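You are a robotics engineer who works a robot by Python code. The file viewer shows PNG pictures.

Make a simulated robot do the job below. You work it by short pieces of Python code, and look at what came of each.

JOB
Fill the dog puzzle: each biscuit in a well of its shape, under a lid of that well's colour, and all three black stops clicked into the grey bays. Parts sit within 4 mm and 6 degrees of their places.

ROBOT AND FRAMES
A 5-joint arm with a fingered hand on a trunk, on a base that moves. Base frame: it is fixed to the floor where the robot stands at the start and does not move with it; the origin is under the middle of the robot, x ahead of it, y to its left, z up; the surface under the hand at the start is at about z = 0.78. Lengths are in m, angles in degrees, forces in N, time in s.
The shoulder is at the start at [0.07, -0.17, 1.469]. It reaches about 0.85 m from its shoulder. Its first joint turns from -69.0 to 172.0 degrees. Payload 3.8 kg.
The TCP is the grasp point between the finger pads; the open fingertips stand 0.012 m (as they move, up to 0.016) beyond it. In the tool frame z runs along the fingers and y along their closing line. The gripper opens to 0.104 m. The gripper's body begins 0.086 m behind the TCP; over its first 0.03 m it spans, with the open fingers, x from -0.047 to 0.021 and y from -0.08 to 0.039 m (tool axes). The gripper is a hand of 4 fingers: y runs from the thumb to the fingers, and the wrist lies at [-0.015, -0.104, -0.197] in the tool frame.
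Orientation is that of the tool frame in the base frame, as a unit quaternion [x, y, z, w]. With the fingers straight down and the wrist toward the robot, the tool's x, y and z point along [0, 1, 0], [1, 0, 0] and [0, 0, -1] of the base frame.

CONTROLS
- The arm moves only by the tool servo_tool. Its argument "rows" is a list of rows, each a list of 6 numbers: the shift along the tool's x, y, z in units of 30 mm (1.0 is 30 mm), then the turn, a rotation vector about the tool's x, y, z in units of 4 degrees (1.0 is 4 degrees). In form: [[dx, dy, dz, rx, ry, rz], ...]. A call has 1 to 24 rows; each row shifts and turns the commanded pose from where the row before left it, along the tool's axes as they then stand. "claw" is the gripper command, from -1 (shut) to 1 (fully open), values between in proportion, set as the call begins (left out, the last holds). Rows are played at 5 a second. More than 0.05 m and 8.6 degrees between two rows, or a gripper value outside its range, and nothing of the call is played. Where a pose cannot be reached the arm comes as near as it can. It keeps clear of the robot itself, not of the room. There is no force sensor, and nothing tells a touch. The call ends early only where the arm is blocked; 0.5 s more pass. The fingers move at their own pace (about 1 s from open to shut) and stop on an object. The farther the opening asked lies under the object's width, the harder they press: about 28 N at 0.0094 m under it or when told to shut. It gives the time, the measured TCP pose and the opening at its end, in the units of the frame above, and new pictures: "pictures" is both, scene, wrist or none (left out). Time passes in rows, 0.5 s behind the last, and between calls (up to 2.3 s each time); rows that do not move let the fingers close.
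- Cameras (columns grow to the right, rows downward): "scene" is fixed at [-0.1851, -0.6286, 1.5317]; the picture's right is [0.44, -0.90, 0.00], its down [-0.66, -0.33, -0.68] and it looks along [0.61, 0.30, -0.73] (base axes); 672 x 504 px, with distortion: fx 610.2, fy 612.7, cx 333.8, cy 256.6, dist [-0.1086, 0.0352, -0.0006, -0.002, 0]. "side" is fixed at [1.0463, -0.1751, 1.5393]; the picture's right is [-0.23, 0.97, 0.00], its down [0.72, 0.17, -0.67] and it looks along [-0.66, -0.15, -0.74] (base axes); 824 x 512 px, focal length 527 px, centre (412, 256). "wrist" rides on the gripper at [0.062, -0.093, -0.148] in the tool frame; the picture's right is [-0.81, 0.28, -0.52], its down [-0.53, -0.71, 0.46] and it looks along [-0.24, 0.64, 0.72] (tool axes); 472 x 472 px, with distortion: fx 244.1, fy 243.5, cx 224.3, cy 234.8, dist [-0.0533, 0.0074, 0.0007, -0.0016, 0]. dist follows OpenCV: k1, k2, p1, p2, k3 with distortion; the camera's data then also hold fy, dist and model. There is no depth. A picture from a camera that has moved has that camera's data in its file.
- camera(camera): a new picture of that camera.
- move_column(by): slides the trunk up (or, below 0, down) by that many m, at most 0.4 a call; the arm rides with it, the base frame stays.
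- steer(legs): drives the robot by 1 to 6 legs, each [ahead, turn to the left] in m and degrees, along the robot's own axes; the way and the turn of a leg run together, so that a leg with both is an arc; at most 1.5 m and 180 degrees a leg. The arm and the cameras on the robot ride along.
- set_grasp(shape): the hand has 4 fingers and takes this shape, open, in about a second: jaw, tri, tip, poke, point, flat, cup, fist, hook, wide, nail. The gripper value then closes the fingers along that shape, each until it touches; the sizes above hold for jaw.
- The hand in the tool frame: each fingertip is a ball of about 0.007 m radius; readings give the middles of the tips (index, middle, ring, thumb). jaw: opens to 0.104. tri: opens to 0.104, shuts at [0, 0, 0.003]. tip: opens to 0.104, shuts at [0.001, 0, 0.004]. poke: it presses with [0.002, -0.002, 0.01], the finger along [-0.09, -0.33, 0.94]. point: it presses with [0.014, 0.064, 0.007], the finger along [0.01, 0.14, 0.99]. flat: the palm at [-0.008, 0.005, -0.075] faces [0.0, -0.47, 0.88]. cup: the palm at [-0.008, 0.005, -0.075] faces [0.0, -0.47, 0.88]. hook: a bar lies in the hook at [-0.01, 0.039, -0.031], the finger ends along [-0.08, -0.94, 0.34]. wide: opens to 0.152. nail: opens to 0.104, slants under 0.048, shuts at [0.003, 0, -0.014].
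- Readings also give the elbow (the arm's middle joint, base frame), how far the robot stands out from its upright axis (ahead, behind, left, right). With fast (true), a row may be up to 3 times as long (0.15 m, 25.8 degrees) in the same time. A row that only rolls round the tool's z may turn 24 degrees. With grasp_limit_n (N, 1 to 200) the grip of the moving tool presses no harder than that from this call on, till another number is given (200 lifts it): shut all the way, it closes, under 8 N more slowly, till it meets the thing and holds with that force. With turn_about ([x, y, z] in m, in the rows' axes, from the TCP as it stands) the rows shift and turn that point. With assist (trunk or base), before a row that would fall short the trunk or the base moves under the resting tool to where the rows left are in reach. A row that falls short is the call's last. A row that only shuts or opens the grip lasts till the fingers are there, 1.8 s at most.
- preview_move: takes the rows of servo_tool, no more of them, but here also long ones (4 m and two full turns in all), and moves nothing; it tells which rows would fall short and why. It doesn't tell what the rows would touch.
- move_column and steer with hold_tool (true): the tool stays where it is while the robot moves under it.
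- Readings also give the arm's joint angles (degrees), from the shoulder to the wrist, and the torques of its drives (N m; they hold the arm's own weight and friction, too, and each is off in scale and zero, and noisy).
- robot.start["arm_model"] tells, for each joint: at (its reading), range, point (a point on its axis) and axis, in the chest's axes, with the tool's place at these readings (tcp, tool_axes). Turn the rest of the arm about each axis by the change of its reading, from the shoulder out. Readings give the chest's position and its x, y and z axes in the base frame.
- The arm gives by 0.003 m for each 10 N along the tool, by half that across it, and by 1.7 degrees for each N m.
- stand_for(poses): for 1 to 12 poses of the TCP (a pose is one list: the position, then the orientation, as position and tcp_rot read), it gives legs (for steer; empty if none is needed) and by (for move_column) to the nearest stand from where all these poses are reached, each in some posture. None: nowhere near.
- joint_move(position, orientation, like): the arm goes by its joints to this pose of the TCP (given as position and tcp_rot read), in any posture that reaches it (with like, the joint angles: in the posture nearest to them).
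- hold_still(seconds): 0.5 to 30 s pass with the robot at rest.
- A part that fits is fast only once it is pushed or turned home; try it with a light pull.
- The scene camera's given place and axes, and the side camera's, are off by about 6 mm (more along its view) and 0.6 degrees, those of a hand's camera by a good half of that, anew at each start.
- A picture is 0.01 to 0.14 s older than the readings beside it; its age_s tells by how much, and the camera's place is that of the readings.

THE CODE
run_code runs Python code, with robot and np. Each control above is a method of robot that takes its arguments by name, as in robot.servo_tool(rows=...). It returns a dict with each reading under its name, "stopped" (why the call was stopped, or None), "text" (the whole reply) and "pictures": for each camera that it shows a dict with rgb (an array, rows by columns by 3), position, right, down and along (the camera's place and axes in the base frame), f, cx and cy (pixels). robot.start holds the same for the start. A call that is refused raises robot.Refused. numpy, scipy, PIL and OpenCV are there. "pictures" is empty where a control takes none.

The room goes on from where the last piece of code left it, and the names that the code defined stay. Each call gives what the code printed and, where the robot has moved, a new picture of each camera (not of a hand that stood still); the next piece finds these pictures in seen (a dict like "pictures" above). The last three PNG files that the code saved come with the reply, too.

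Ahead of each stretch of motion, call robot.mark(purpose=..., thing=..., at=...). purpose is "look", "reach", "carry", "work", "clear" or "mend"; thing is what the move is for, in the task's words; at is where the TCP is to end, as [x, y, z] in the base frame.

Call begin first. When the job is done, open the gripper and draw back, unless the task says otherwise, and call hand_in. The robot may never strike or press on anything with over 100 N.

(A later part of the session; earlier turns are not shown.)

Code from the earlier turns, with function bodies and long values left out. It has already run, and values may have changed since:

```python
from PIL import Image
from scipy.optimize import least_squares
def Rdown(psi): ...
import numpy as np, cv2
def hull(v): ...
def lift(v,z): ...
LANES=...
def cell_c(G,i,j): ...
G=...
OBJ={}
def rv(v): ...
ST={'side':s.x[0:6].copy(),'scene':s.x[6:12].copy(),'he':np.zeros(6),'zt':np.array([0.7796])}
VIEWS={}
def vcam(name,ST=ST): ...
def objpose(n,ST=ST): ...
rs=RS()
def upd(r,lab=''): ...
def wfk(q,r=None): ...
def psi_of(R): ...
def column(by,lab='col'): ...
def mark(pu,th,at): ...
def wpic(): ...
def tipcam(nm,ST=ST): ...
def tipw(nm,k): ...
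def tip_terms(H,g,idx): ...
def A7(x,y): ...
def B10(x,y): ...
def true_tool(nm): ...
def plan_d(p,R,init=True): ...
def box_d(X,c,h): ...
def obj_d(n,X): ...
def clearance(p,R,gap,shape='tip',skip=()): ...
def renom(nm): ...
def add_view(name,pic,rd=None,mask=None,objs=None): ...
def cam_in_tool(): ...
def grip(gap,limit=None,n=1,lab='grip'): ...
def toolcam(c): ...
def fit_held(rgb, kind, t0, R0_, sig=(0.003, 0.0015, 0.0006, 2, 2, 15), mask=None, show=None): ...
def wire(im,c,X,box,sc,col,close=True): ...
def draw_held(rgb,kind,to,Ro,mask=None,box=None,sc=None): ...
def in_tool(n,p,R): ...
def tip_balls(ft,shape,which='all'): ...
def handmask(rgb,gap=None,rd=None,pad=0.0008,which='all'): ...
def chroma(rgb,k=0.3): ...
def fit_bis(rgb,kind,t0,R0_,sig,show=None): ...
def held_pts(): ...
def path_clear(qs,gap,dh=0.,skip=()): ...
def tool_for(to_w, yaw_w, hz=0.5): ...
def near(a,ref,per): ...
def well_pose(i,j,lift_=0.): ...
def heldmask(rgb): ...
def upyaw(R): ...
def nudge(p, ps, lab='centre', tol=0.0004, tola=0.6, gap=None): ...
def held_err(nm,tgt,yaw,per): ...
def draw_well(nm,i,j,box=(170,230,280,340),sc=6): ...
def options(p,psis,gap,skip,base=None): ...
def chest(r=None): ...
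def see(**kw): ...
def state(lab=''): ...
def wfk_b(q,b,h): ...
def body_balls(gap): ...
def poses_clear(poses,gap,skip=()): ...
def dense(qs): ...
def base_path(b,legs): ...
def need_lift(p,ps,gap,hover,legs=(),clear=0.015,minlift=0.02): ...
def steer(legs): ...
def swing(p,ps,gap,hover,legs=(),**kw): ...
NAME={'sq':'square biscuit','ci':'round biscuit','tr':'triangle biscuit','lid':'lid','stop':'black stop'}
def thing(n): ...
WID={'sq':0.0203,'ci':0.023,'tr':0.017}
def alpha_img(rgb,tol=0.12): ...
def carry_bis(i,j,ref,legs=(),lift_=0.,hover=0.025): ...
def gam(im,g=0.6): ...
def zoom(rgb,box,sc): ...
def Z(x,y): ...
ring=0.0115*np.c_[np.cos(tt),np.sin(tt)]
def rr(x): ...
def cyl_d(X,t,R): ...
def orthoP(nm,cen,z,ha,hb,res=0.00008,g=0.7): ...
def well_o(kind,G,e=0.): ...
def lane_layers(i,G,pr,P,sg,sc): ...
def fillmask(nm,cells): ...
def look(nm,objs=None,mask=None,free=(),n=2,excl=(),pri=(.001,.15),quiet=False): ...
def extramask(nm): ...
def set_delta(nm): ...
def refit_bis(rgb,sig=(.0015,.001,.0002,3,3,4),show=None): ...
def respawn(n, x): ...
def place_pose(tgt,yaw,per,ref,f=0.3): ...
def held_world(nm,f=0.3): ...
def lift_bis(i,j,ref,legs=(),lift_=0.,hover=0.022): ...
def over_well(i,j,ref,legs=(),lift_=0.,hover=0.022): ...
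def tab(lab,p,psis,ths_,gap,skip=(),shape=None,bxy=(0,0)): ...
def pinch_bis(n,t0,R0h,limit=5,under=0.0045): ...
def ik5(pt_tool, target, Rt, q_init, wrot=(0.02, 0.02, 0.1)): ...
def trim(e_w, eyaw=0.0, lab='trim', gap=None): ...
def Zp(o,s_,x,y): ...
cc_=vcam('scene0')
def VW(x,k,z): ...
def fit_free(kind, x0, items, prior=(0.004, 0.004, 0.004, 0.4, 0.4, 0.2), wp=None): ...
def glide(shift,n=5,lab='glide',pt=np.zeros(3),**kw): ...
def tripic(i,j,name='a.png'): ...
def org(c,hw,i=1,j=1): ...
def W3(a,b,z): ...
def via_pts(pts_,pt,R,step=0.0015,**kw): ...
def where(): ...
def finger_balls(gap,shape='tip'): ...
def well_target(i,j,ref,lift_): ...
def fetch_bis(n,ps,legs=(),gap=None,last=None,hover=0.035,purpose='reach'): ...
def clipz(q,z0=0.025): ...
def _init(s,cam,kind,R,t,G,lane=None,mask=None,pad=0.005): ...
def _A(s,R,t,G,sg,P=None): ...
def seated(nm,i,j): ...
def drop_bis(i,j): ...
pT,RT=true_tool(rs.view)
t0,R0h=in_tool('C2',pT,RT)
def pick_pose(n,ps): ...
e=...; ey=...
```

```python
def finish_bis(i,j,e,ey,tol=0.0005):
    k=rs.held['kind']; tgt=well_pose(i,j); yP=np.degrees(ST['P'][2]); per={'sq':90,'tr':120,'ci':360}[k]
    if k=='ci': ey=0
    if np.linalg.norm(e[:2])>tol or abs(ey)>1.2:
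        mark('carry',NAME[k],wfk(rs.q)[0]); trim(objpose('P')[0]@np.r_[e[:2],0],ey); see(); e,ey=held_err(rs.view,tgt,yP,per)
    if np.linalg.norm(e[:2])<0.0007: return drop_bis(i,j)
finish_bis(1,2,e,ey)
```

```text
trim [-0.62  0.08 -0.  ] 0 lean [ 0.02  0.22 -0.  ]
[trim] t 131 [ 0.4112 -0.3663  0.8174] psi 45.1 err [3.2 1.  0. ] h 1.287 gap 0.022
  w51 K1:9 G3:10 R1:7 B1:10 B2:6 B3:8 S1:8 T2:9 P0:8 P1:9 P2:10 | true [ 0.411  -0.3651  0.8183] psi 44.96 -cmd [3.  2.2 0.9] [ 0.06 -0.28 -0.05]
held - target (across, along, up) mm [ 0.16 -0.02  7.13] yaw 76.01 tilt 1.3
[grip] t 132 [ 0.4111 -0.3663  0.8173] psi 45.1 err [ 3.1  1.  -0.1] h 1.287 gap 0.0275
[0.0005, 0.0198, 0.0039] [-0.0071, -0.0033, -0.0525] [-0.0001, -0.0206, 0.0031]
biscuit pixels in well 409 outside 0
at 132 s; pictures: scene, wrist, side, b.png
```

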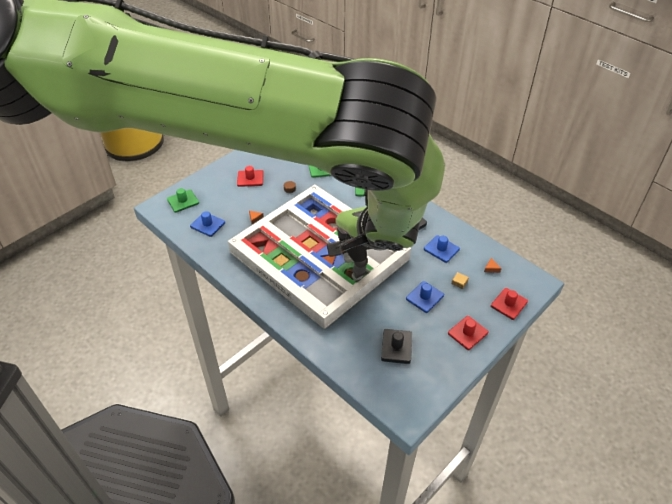

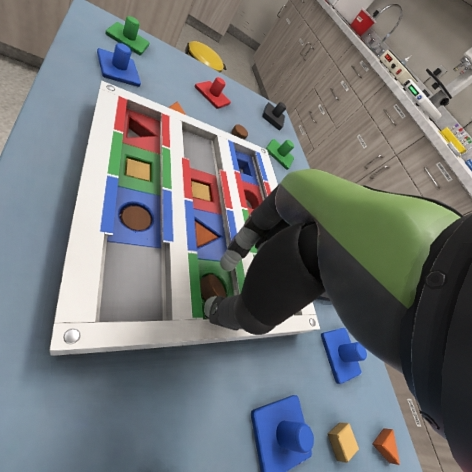

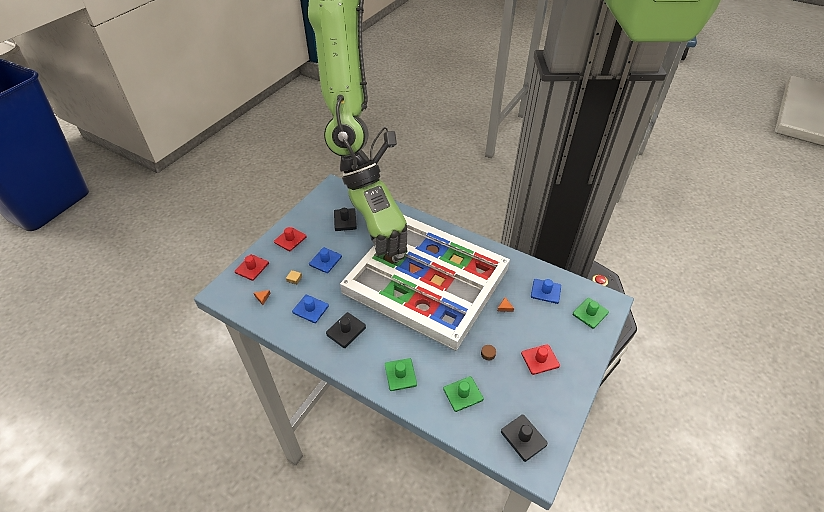

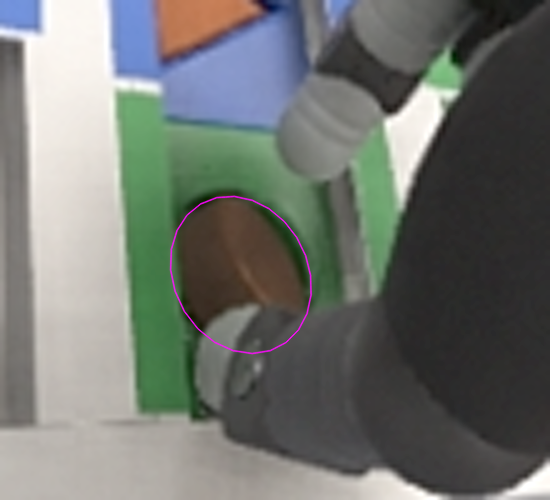

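```python
tripic(1,2)
```

```text
w52 K1:8 G3:9 R1:6 B1:9 B2:6 B3:7 S1:8 T2:8 P0:8 P1:8 P2:10 | true [ 0.4111 -0.3654  0.818 ] psi 44.94 -cmd [3.1 1.9 0.7] [ 0.08 -0.25 -0.07]
at 132 s; pictures: a.png
```

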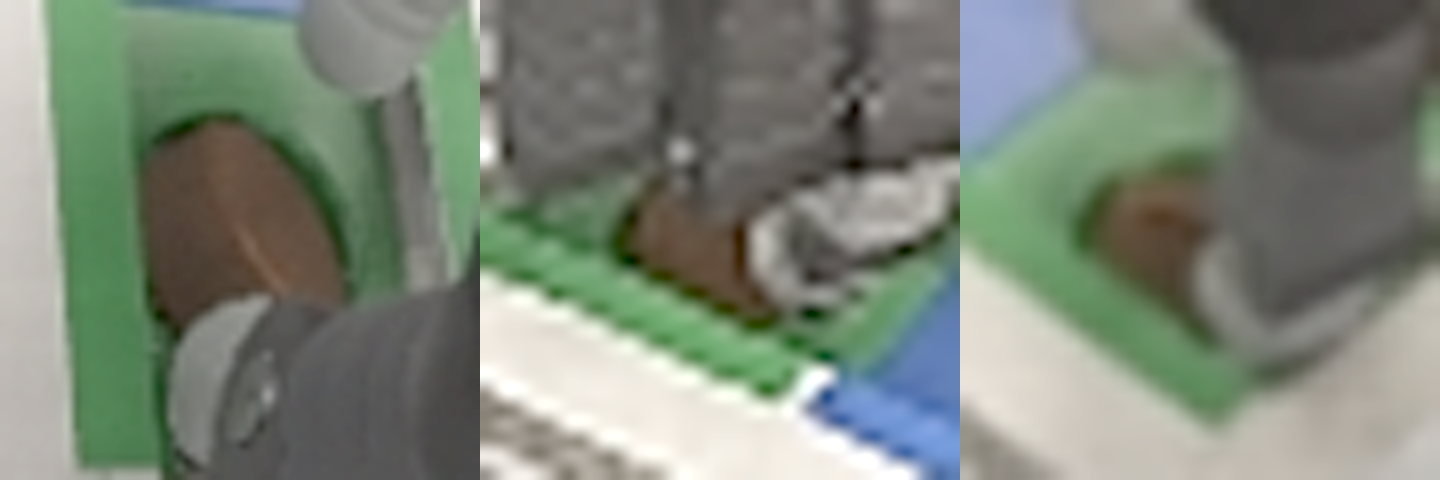

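```python
cw=vcam(rs.view); ow=org(cw,30,1,2); wp=well_pose(1,2); Rp=objpose('P')[0]
top=[Zp(ow,8,*p_) for p_ in [(208,140),(214,175),(240,238),(285,298),(345,295),(335,250),(312,205),(272,150),(228,120)]]
bot=[Zp(ow,8,*p_) for p_ in [(142,180),(143,240),(152,295),(175,330)]]
def rr(x):
    R=rv([x[3],x[4],0]); r=[]
    for pts_,z in((top,0.0105),(bot,0)):
        uv=cw.proj(wp+(lift(ring,z)@R.T+x[:3])@Rp.T); r+=[np.linalg.norm(uv-p_,axis=1).min()/0.5 for p_ in pts_]
    B=lift(ring,0)@R.T+x[:3]; k=B[:,2].argmax(); r+=[(B[k,2]+0.0003)/0.001]; return np.array(r)
s_=least_squares(rr,[0,0,-0.006,0,0.5]); x=s_.x; R=rv([x[3],x[4],0]); B=lift(ring,0)@R.T+x[:3]; Tt=lift(ring,0.0105)@R.T+x[:3]
print(round(s_.cost,1),np.round(x[:3]*1000,1),'normal',R[:,2],'tilt',np.degrees(np.arccos(R[2,2])))
for nm,A in(('bottom',B),('top',Tt)): print(nm,np.round(A[A[:,2].argmax()]*1000,1),np.round(A[A[:,2].argmin()]*1000,1))
```

```text
5.8 [-1.8 -1.5 -7. ] normal [0.4939 0.2753 0.8248] tilt 34.434921148343
bottom [-10.1  -6.2  -0.5] [  6.5   3.  -13.5]
top [-4.9 -3.3  8.2] [11.7  5.9 -4.8]
at 132 s; pictures: none, as the robot has not moved
```

```python
ps=psi_of(true_tool(rs.view)[1]); tb_=np.array([0,-0.0085,0.0036]); dh_=np.array([-0.87,-0.49]); dp_free=rs.dp.copy()
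mark('mend','round biscuit',W3(*(dh_*8.3),10.5)-Rdown(ps)@tb_)
via_pts([W3(*(dh_*8.3),15.8)],tb_,wfk(rs.q)[1],step=0.002,gap=0.002)
column(-0.0055); tripic(1,2); pT,RT=true_tool(rs.view); print('thumb at',np.round(Rp.T@(pT+RT@tb_-wp)*1000,1),rs.r['fingertips'][3])
```

```text
4 lean [ 0.11  0.72 -0.01]
[path] t 134 [ 0.4083 -0.3606  0.8187] psi 45.4 err [1.8 2.7 0.7] h 1.287 gap 0.0048
[col] t 134 [ 0.4084 -0.3596  0.8142] psi 45.3 err [1.9 3.7 1.2] h 1.282 gap 0.0
  w53 K1:8 G3:9 R1:6 B1:9 B2:6 B3:7 S1:8 T2:9 P0:8 P1:9 P2:10 | true [ 0.4083 -0.3608  0.815 ] psi 45.41 -cmd [1.9 2.6 2. ] [-0.16 -0.1   0.39]
thumb at [-8.5 -3.9 12.1] [-0.0004, -0.0094, 0.0023]
at 134 s; pictures: scene, wrist, side, a.png
```

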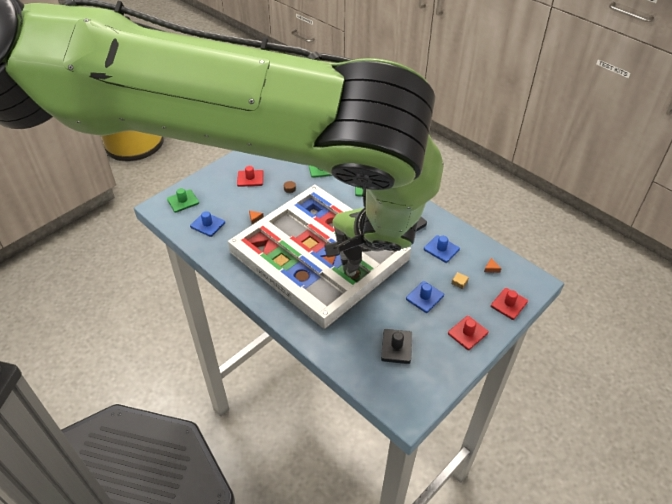

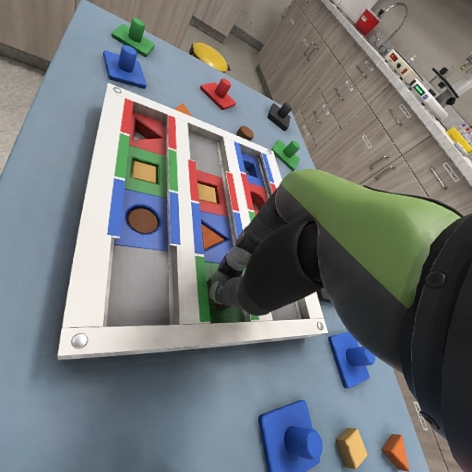

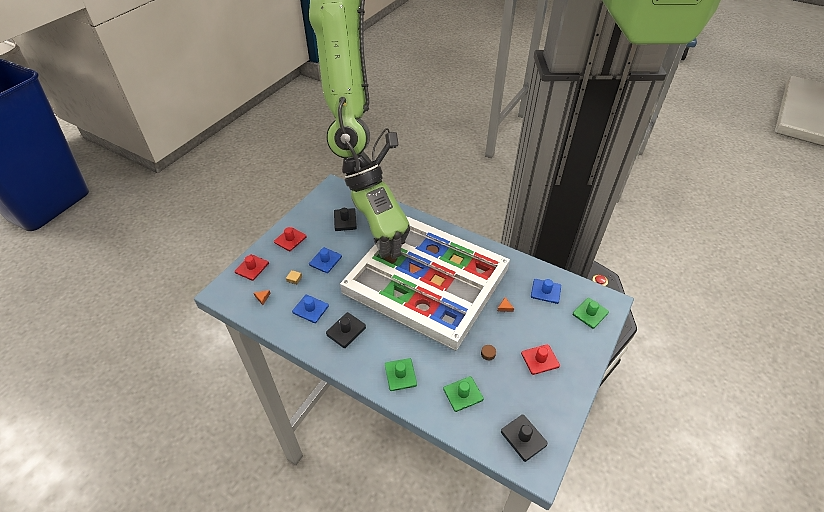

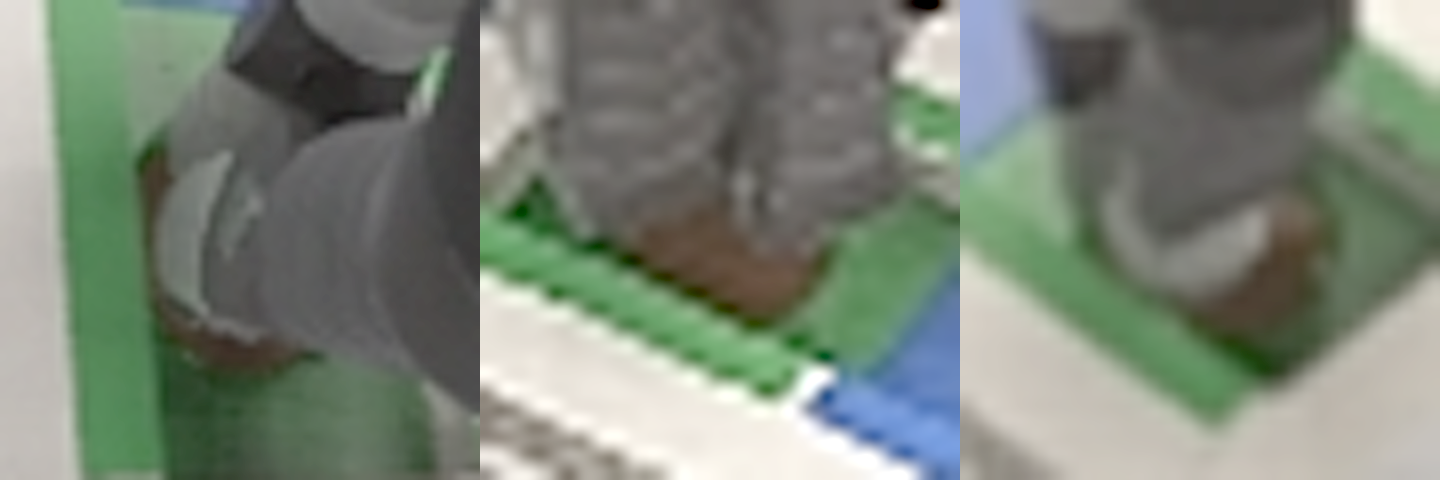

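```python
import inspect
print(G); print(WID)
tripic(1,2)
```

```text
{'lidL': 0.04962514716716941, 'lidW': 0.04361573367519201, 'lidC': 0.0028652782691996324, 'lidT': 0.004472551927455643, 'lidH': 0.027075892944609308, 'stL': 0.05453767379197562, 'stW': 0.04341039880014859, 'stC': 0.0025389432565776204, 'stT': 0.008837847655527186, 'stH': 0.030657630156615608, 'kD': 0.016678741450854653, 'sq': 0.020388875273333038, 'ci': 0.023104721880513504, 'tr': 0.02785937525610611, 'trC': 0.0004994194830025982, 'bT': 0.01101548154297532, 'inL': 0.20663694659830042, 'pitch': 0.061840360701866395, 'cell': 0.050302748025976944, 'bayW': 0.04463086078912837, 'lipW': 0.03391403563381648, 'strW': 0.05043723034024652, 'strL': 0.047975647618703536, 'top': 0.027595062312049386, 'dF': 0.010220915933905929, 'dW': 0.014585915690664397, 'wsq': 0.023018376599556793, 'wci': 0.02562189586447233, 'wtr': 0.031012545667490246, 'wtrO': -0.003218824299526893, 'wch': 0.0009849214502596316, 'wcd': 0.001155301484714291, 'tW': 0.03828928476495234}
{'sq': 0.0203, 'ci': 0.023, 'tr': 0.016}
  w54 K1:9 G3:10 R1:6 B1:10 B2:6 B3:7 S1:8 T2:9 P0:8 P1:9 P2:10 | true [ 0.4083 -0.3607  0.8151] psi 45.40 -cmd [1.8 2.6 2. ] [-0.16 -0.11  0.39]
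at 134 s; pictures: a.png
```

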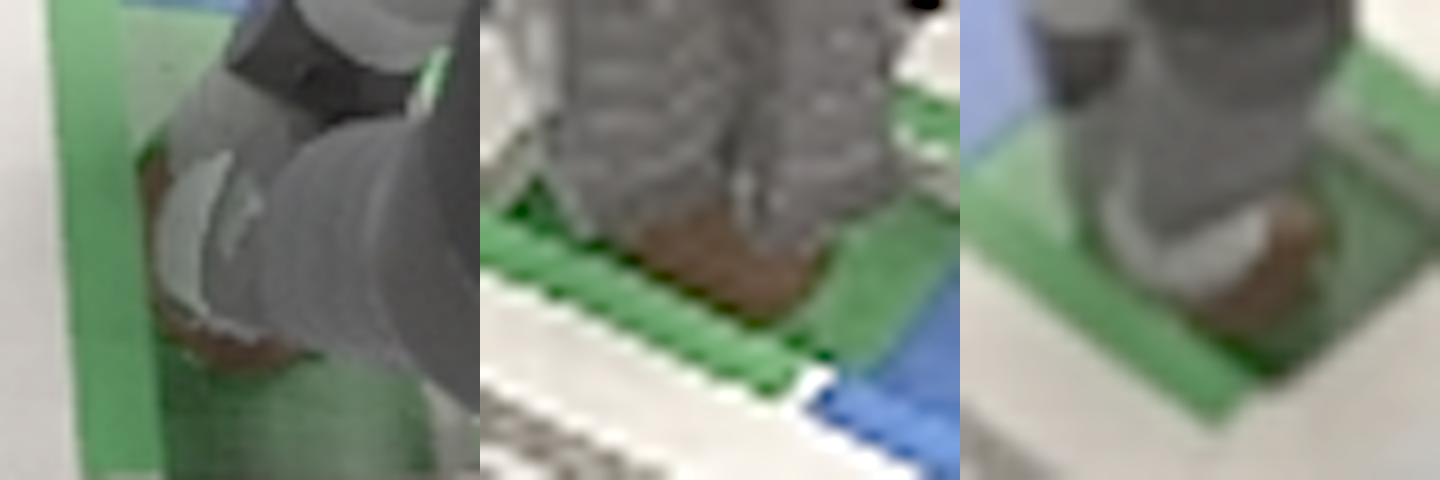

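```python
print(dp_free*1000, rs.dp*1000, tb_, wp)
rs.dp=dp_free.copy()
dh_=np.array(dh_)[:2]; print(dh_)
tgt_=W3(*(dh_*1.0),19.0)
mark('mend',NAME['ci'],tgt_)
via_pts([W3(-8.5,-3.9,17.5),tgt_],tb_,wfk(rs.q)[1],step=0.004)
tripic(1,2)
pT,RT=true_tool(rs.view)
for k in (0,3): print(k,np.round(Rp.T@(pT+RT@rs.r['fingertips'][k]-wp)*1000,1), rs.r['fingertips'][k])
```

```text
[3.0501 1.9326 0.6702] [1.8263 2.5992 2.0195] [ 0.     -0.0085  0.0036] [ 0.4116 -0.3657  0.7993]
[-0.87 -0.49]
6 lean [ 0.06  2.15 -0.04]
[path] t 136 [ 0.4164 -0.3593  0.8204] psi 45.1 err [ 2.6  2.6 -0.8] h 1.282 gap 0.0
  w55 K1:9 G3:9 R1:7 B1:9 B2:6 B3:7 S1:8 T2:9 P0:8 P1:8 P2:10 | true [ 0.4167 -0.36    0.8214] psi 45.18 -cmd [2.9 1.9 0.1] [ 0.11 -0.33  0.12]
0 [ 3.4 12.3 17.5] [0.0019, 0.0049, 0.0046]
3 [-0.3  0.8 18.5] [0.0, -0.007, 0.0035]
at 138 s; pictures: scene, wrist, side, a.png
```

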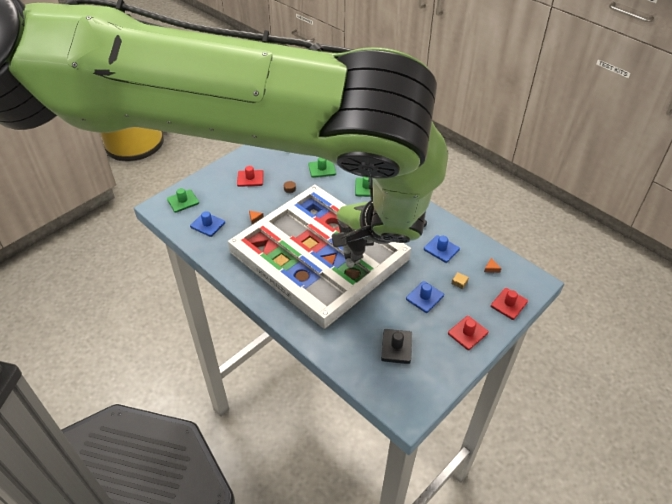

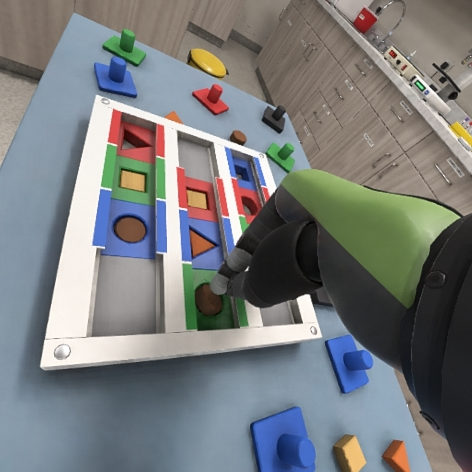

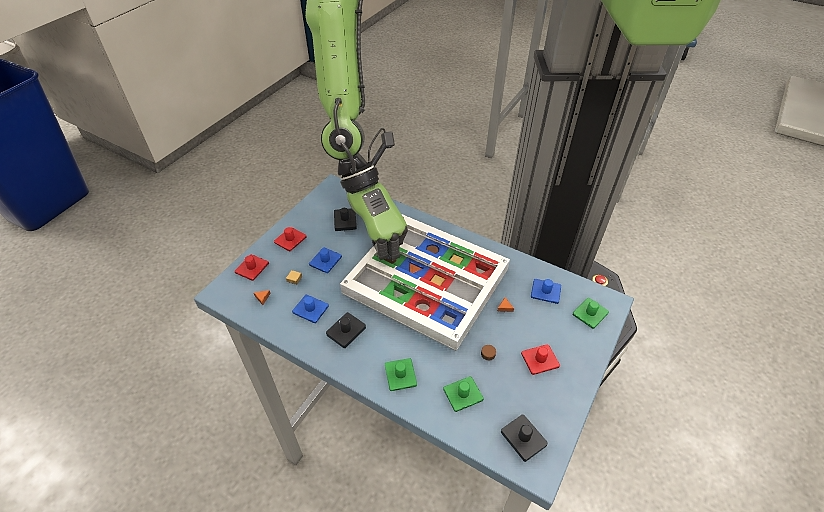

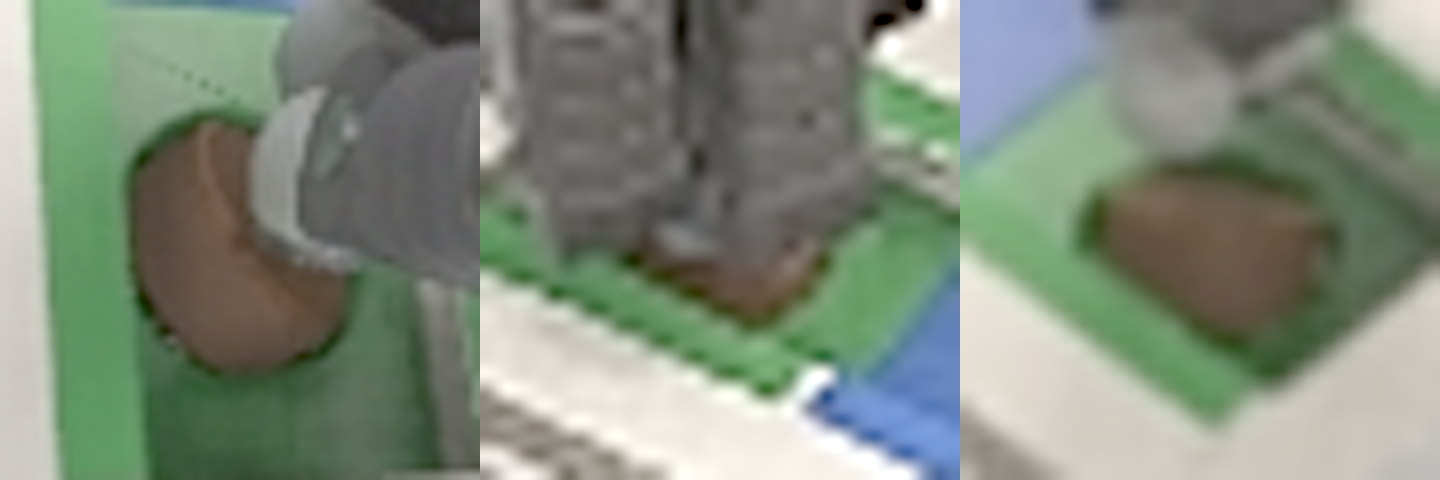

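```python
def tilt_model(az,tilt,rA,zA):
    d=np.array([np.cos(np.radians(az)),np.sin(np.radians(az)),0]); s=np.array([-d[1],d[0],0]); t=np.radians(tilt)
    u=d*np.cos(t)+np.array([0,0,np.sin(t)]); n=-d*np.sin(t)+np.array([0,0,np.cos(t)])
    c0=d*rA+[0,0,zA]-u*11.55; a=np.linspace(0,2*np.pi,40)[:,None]; ring=11.55*(np.cos(a)*u+np.sin(a)*s)
    return c0+ring, c0+ring+n*11.0
def show_tilt(pars,name='a.png'):
    ims=[]
    for pic,c,hw,sc in ((VIEWS[rs.view]['cam'].rgb,vcam(rs.view),24,12),(robot.camera(camera='scene')['pictures']['scene']['rgb'],cc_,12,24)):
        u,v=np.round(c.proj(wp)).astype(int); box=np.array([u-hw,v-hw,u+hw,v+hw])
        im=np.ascontiguousarray(gam(cv2.resize(pic[box[1]:box[3],box[0]:box[2]],None,fx=sc,fy=sc,interpolation=cv2.INTER_CUBIC)))
        lo,hi=tilt_model(*pars)
        for ring,col in ((lo,(0,255,255)),(hi,(255,255,0))):
            uv=(c.proj(wp+ring@Rp.T/1000)-box[:2]+0.5)*sc-0.5
            for q in uv: cv2.circle(im,(int(q[0]),int(q[1])),2,col,-1)
        a=np.linspace(0,2*np.pi,40); uv=(c.proj(wp+np.c_[12.8*np.cos(a),12.8*np.sin(a),0*a]@Rp.T/1000)-box[:2]+0.5)*sc-0.5
        for q in uv: cv2.circle(im,(int(q[0]),int(q[1])),1,(255,0,255),-1)
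        ims.append(im)
    Image.fromarray(np.hstack(ims)).save(name)
show_tilt((209,34,12.6,-0.7),'a.png'); show_tilt((205,45,11.5,1.5),'b.png')
```

```text
at 141 s; pictures: a.png, b.png
```

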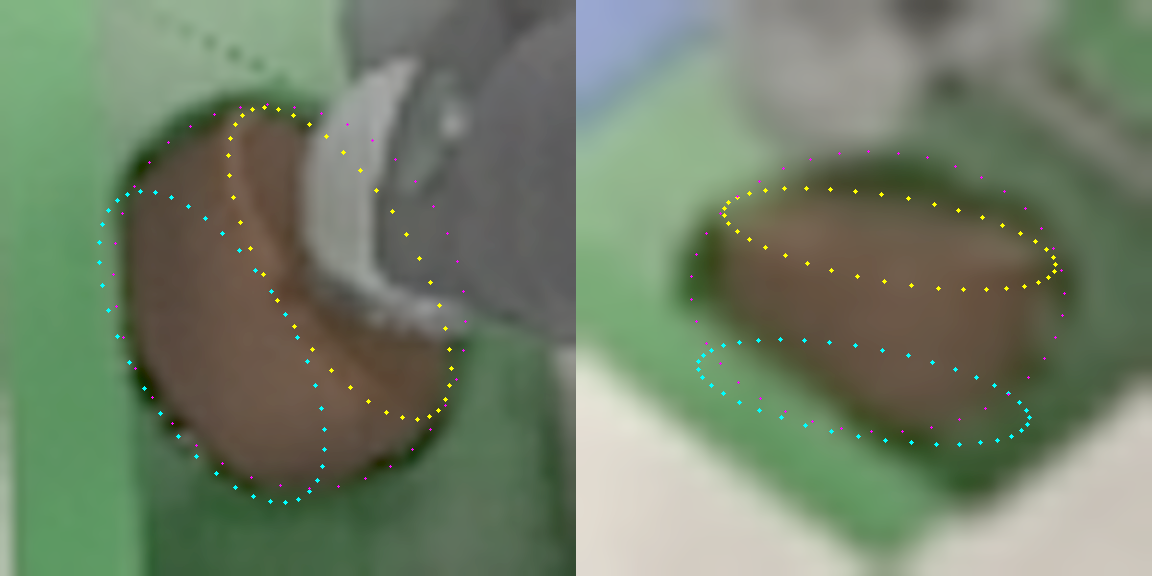

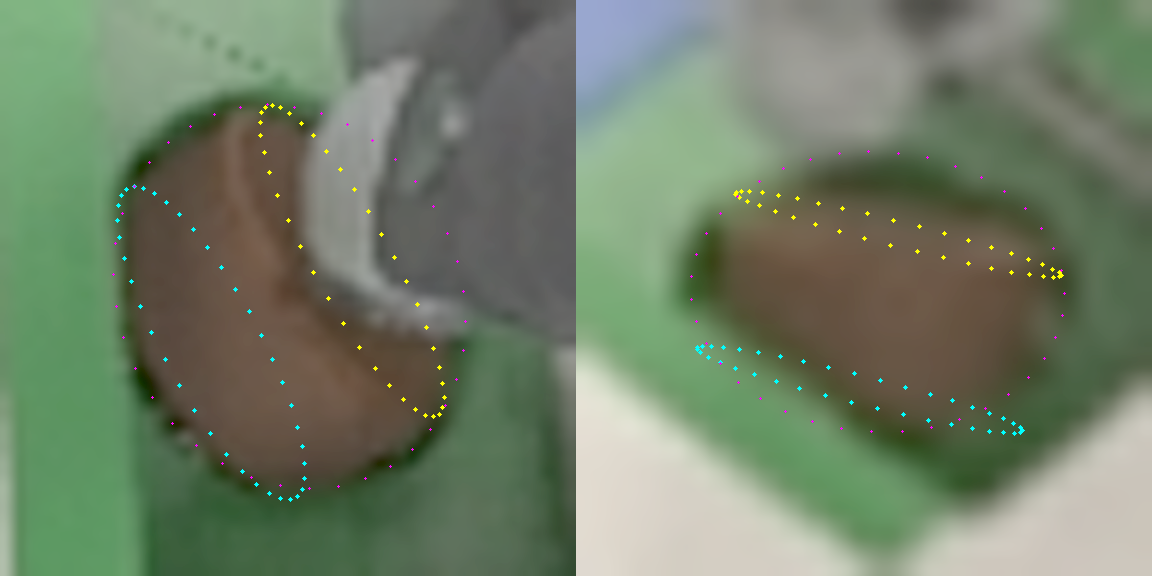

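```python
tb_=np.array([0,-0.0078,0.0035]); dp_free=rs.dp.copy()
d_=np.array([np.cos(np.radians(209)),np.sin(np.radians(209))])
pts_=[W3(*(d_*0),11.5),W3(*(d_*4),12.3),W3(*(d_*8),12.3)]
mark('mend',NAME['ci'],pts_[-1])
via_pts(pts_,tb_,wfk(rs.q)[1],step=0.0015)
tripic(1,2)
pT,RT=true_tool(rs.view)
for k in (0,3): print(k,np.round(Rp.T@(pT+RT@rs.r['fingertips'][k]-wp)*1000,1), rs.r['fingertips'][k])
```

```text
12 lean [-0.09 -0.93  0.02]
[path] t 144 [ 0.4093 -0.3611  0.8154] psi 45.3 err [2.8 2.6 0.4] h 1.282 gap 0.0
  w56 K1:8 G3:9 R1:6 B1:9 B2:6 B3:7 S1:8 P0:8 P1:8 P2:10 | true [ 0.4086 -0.3615  0.8156] psi 45.23 -cmd [2.1 2.2 0.6] [-0.05 -0.06  0.19]
0 [-8.6  0.8 14.2] [0.0028, -0.004, 0.0022]
3 [ 3.   0.7 15.1] [-0.0075, 0.0012, 0.0009]
at 146 s; pictures: scene, wrist, side, a.png
```

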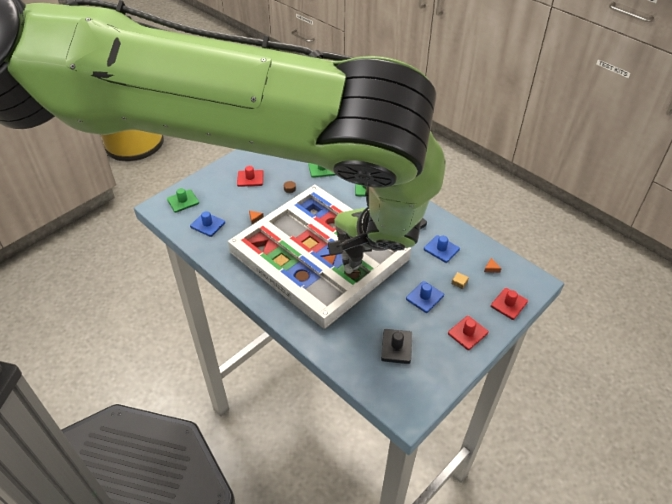

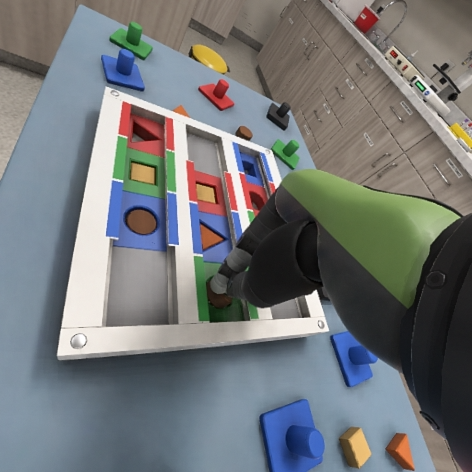

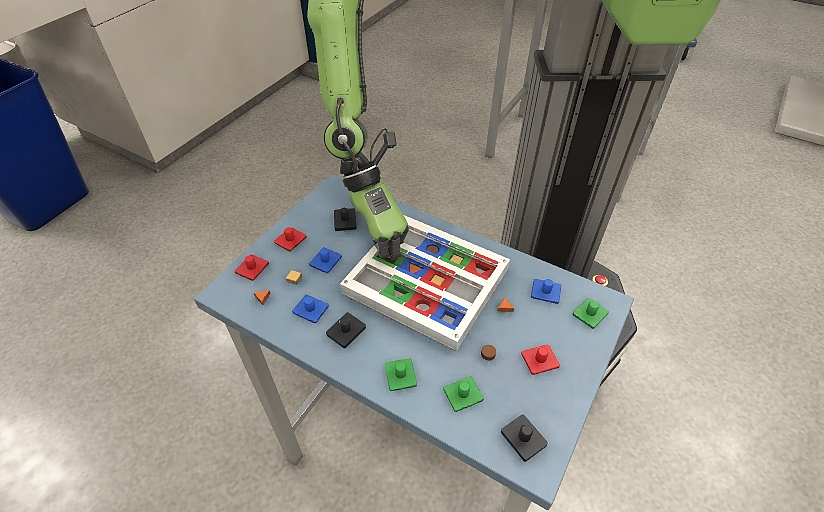

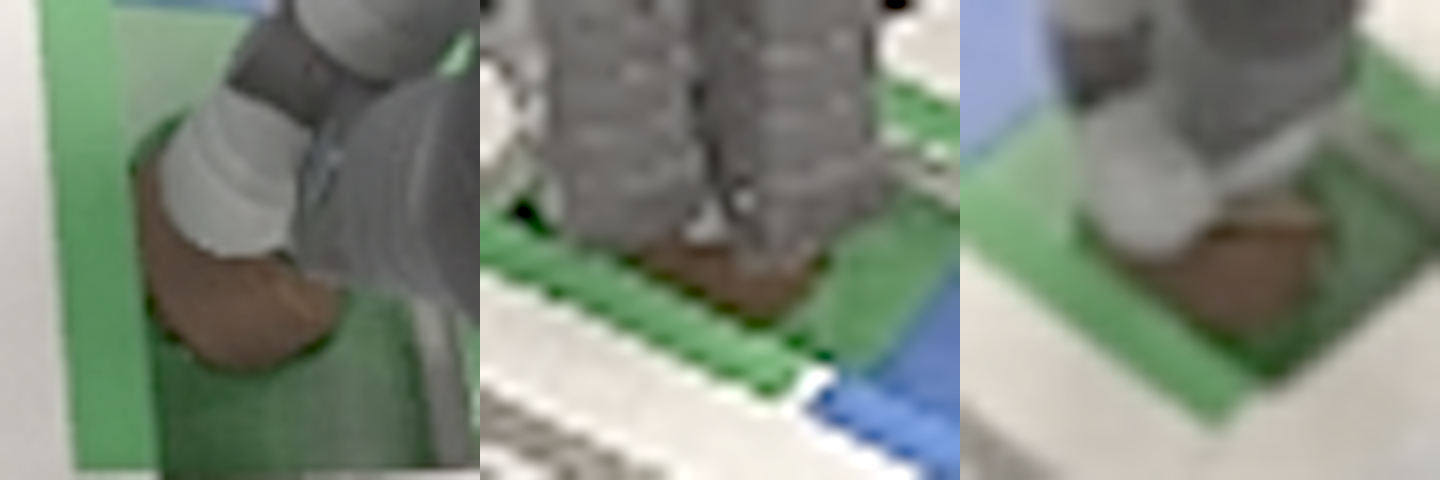

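```python
mark('mend',NAME['ci'],wfk(rs.q)[0]+[0,0,0.016]); column(0.016)
upd(robot.set_grasp(shape='poke')); print(rs.r['fingertips'],rs.r['finger_gap'])
tripic(1,2); show_tilt((209,37,12.2,-0.3),'b.png')
pT,RT=true_tool(rs.view)
for k in range(4): print(k,np.round(Rp.T@(pT+RT@rs.r['fingertips'][k]-wp)*1000,1), rs.r['fingertips'][k])
```

```text
[col] t 147 [ 0.4091 -0.3619  0.8313] psi 45.3 err [2.6 1.8 0.3] h 1.298 gap 0.0
[[0.0022, 0.0037, 0.0036], [-0.0103, -0.0037, -0.0441], [-0.0247, -0.0071, -0.0502], [0.0127, 0.002, -0.0385]] 0.0
  w57 K1:9 G3:8 R1:7 B1:8 B2:6 B3:6 S1:8 T2:8 P0:8 P1:11 P2:11 | true [ 0.4087 -0.3616  0.8315] psi 45.20 -cmd [2.2 2.1 0.6] [-0.12 -0.16  0.16]
0 [-4.5  7.3 28.7] [0.0022, 0.0037, 0.0036]
1 [ 4.8 -5.6 75.9] [-0.0103, -0.0037, -0.0441]
2 [ 16.3 -15.3  81.5] [-0.0247, -0.0071, -0.0502]
3 [-13.3  10.   71.1] [0.0127, 0.002, -0.0385]
at 149 s; pictures: scene, wrist, side, a.png, b.png
```

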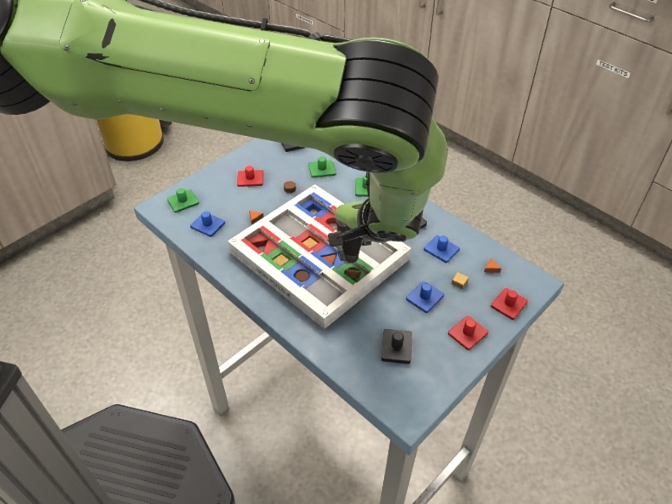

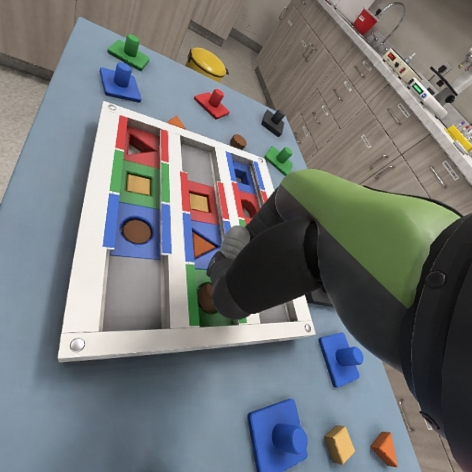

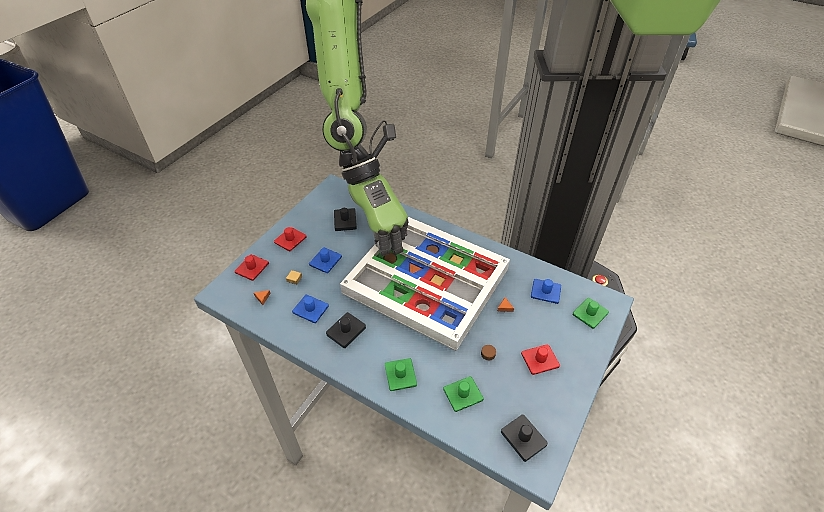

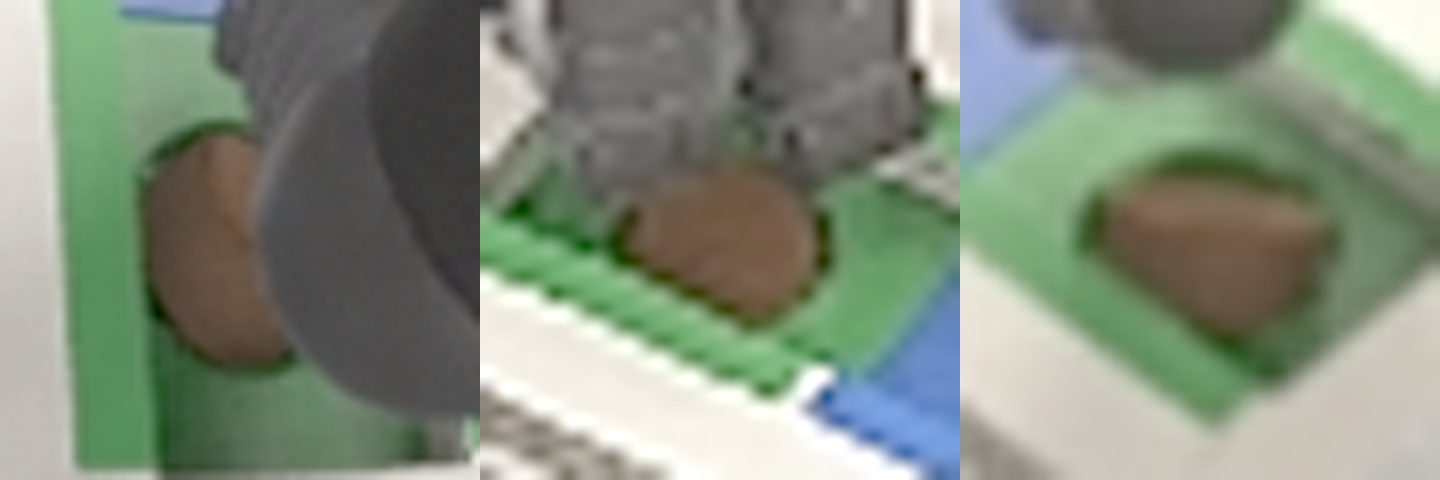

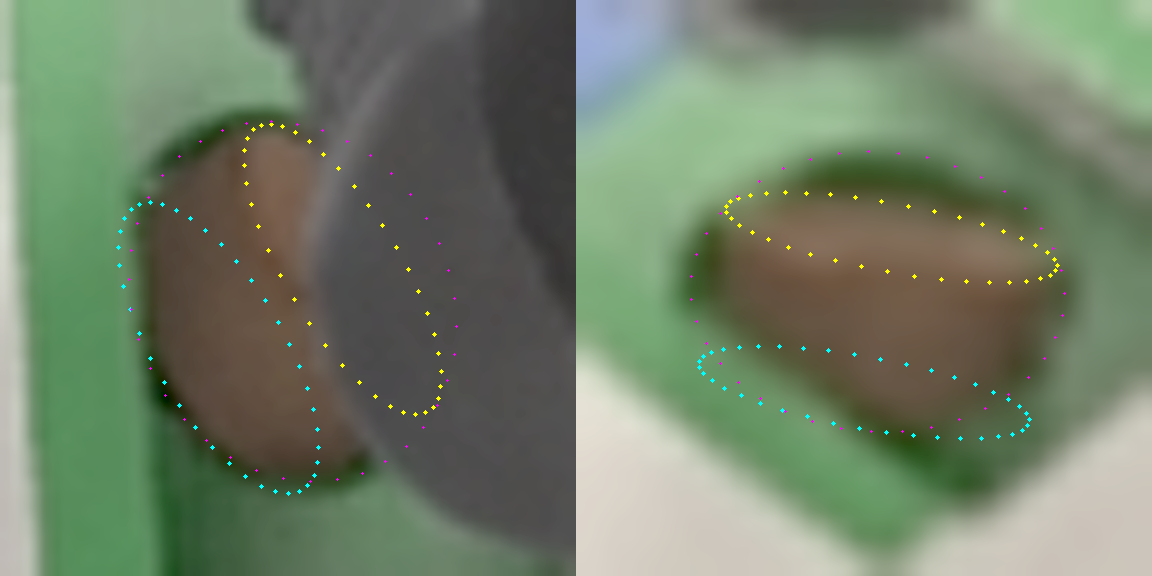

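```python
ib_=np.array([0.0022,0.0037,0.0036]); dp_free=rs.dp.copy()
mark('mend',NAME['ci'],W3(*(d_*3),9.5)+[0,0,0.0036])
via_pts([W3(*(d_*3),27)],ib_,wfk(rs.q)[1],step=0.005)
see(); pT,RT=true_tool(rs.view); ft=np.array(rs.r['fingertips'][0]); x_=Rp.T@(pT+RT@ft-wp)*1000; print(np.round(x_,1),ft)
if np.linalg.norm(x_[:2]-d_*3)<1.6:
    column((9.0-x_[2])/1000); tripic(1,2); pT,RT=true_tool(rs.view); ft=np.array(rs.r['fingertips'][0]); print(np.round(Rp.T@(pT+RT@ft-wp)*1000,1),ft)
```

```text
3 lean [ 0.01 -0.23  0.01]
[path] t 150 [ 0.4079 -0.3707  0.8291] psi 45.1 err [ 2.3  1.9 -0.2] h 1.298 gap 0.0
  w58 K1:10 G3:9 R1:7 B1:9 B2:6 B3:7 S1:8 T2:8 P0:7 P1:9 P2:11 | true [ 0.4076 -0.3707  0.83  ] psi 45.15 -cmd [2.1 1.9 0.7] [ 0.03 -0.02  0.11]
[-6.2 -5.6 29. ] [ 0.0037 -0.0014  0.0018]
at 150 s; pictures: scene, wrist, side
```

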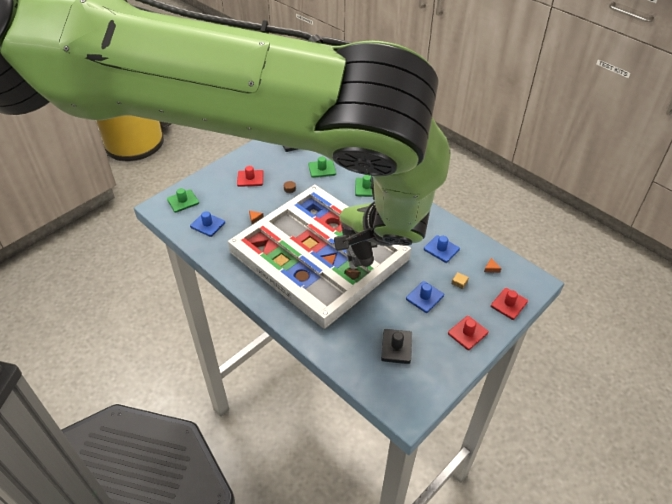

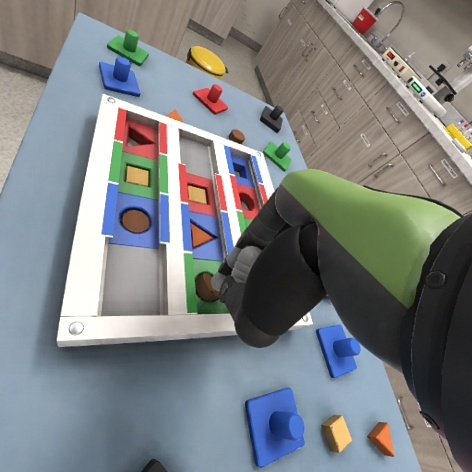

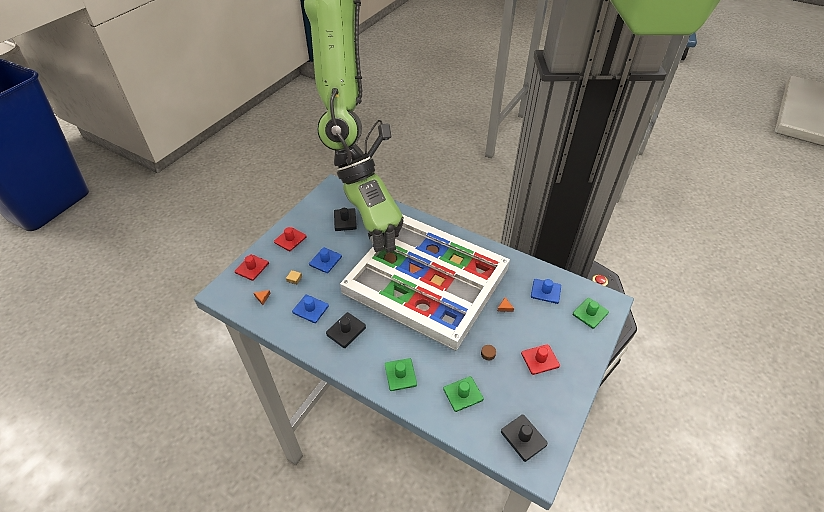

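```python
ib_=np.array([0.003,-0.0009,0.0028])
via_pts([W3(*(d_*3),26)],ib_,wfk(rs.q)[1],step=0.006)
see(); pT,RT=true_tool(rs.view); ft=np.array(rs.r['fingertips'][0]); x_=Rp.T@(pT+RT@(ft+ib_)/2-wp)*1000; print(np.round(x_,1),ft)
if np.linalg.norm(x_[:2]-d_*3)<1.6:
    column((9.0-x_[2])/1000); tripic(1,2); pT,RT=true_tool(rs.view); ft=np.array(rs.r['fingertips'][0]); print(np.round(Rp.T@(pT+RT@ft-wp)*1000,1),ft)
```

```text
2 lean [-0.27 -2.61  0.06]
[path] t 150 [ 0.4114 -0.3669  0.8287] psi 45.2 err [2.1 2.7 1.2] h 1.298 gap 0.0
  w59 K1:8 G3:9 R1:7 B1:9 B2:6 B3:7 S1:8 T2:8 P0:7 P1:10 P2:11 | true [ 0.4113 -0.3672  0.8289] psi 45.20 -cmd [2.  2.4 1.4] [0.36 0.06 0.22]
[-2.8 -0.7 26.2] [ 0.0032 -0.0004  0.0038]
[col] t 151 [ 0.4122 -0.3658  0.8125] psi 45.2 err [2.7 3.7 3. ] h 1.280 gap 0.0
  w60 K1:8 G3:10 R1:7 B1:10 B2:6 B3:7 S1:8 T2:9 P0:8 P1:9 P2:11 | true [ 0.4132 -0.3661  0.8129] psi 45.23 -cmd [3.7 3.4 3.4] [ 0.27 -0.12  0.25]
[ 0.2  1.3 10.9] [0.0019 0.0004 0.0026]
at 151 s; pictures: scene, wrist, side, a.png
```

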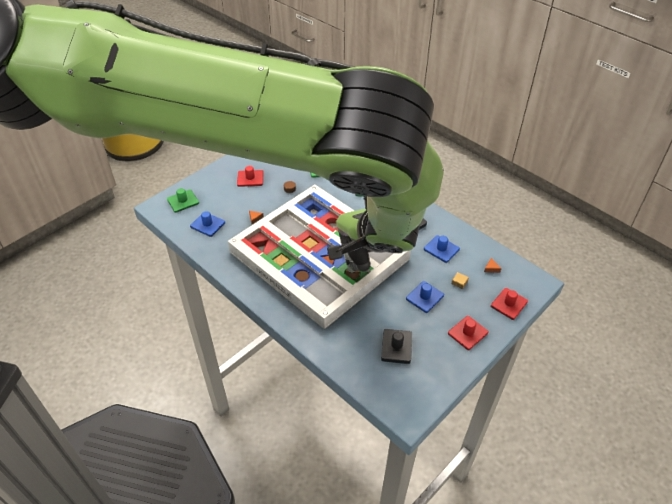

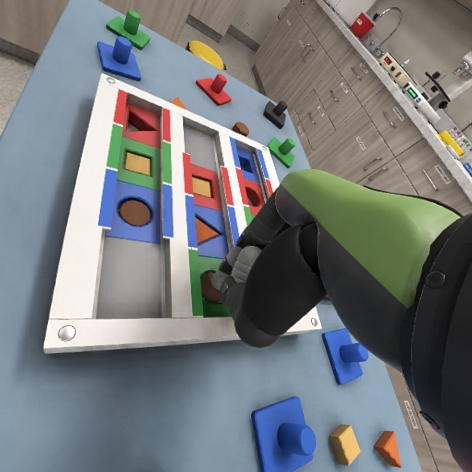

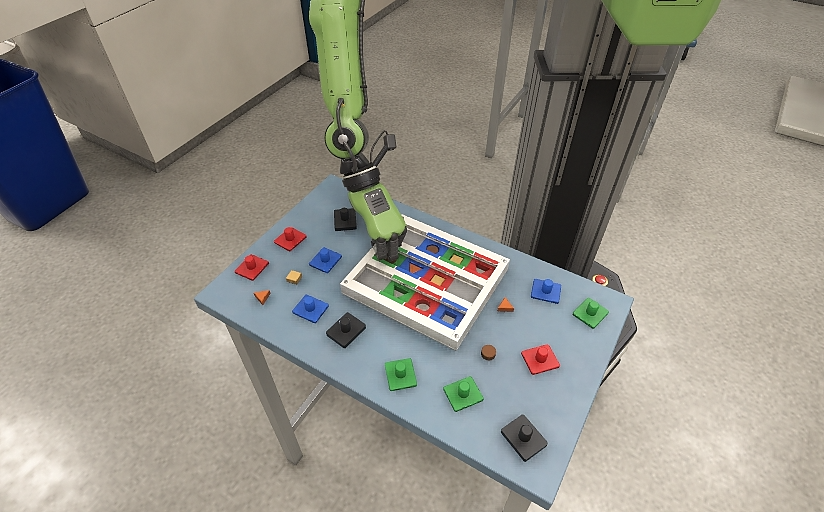

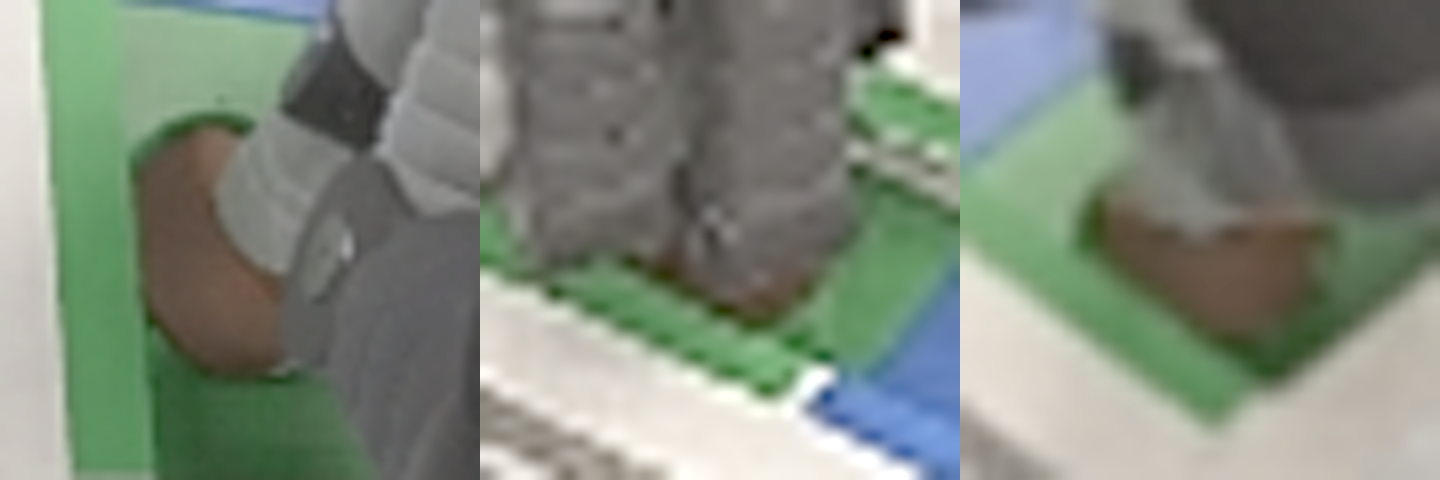

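```python
sh_=Rp@np.r_[d_*0.009,0]
mark('mend',NAME['ci'],wfk(rs.q)[0]+sh_); glide(sh_,n=6,pt=ib_)
tripic(1,2); pT,RT=true_tool(rs.view); ft=np.array(rs.r['fingertips'][0]); print(np.round(Rp.T@(pT+RT@ft-wp)*1000,1),ft)
```

```text
lean [-0.03  3.1  -0.06]
[glide] t 153 [ 0.4091 -0.3691  0.8127] psi 45.4 err [8.3 2.3 3.4] h 1.280 gap 0.0
  w61 K1:8 G3:10 R1:6 B1:10 B2:6 B3:7 S1:8 P0:7 P1:8 P2:11 | true [ 0.409  -0.3684  0.8133] psi 45.33 -cmd [8.3 3.  4. ] [ 0.16 -0.52  0.28]
[-0.9  1.7  9.8] [0.0015 0.0048 0.0043]
at 153 s; pictures: scene, wrist, side, a.png
```

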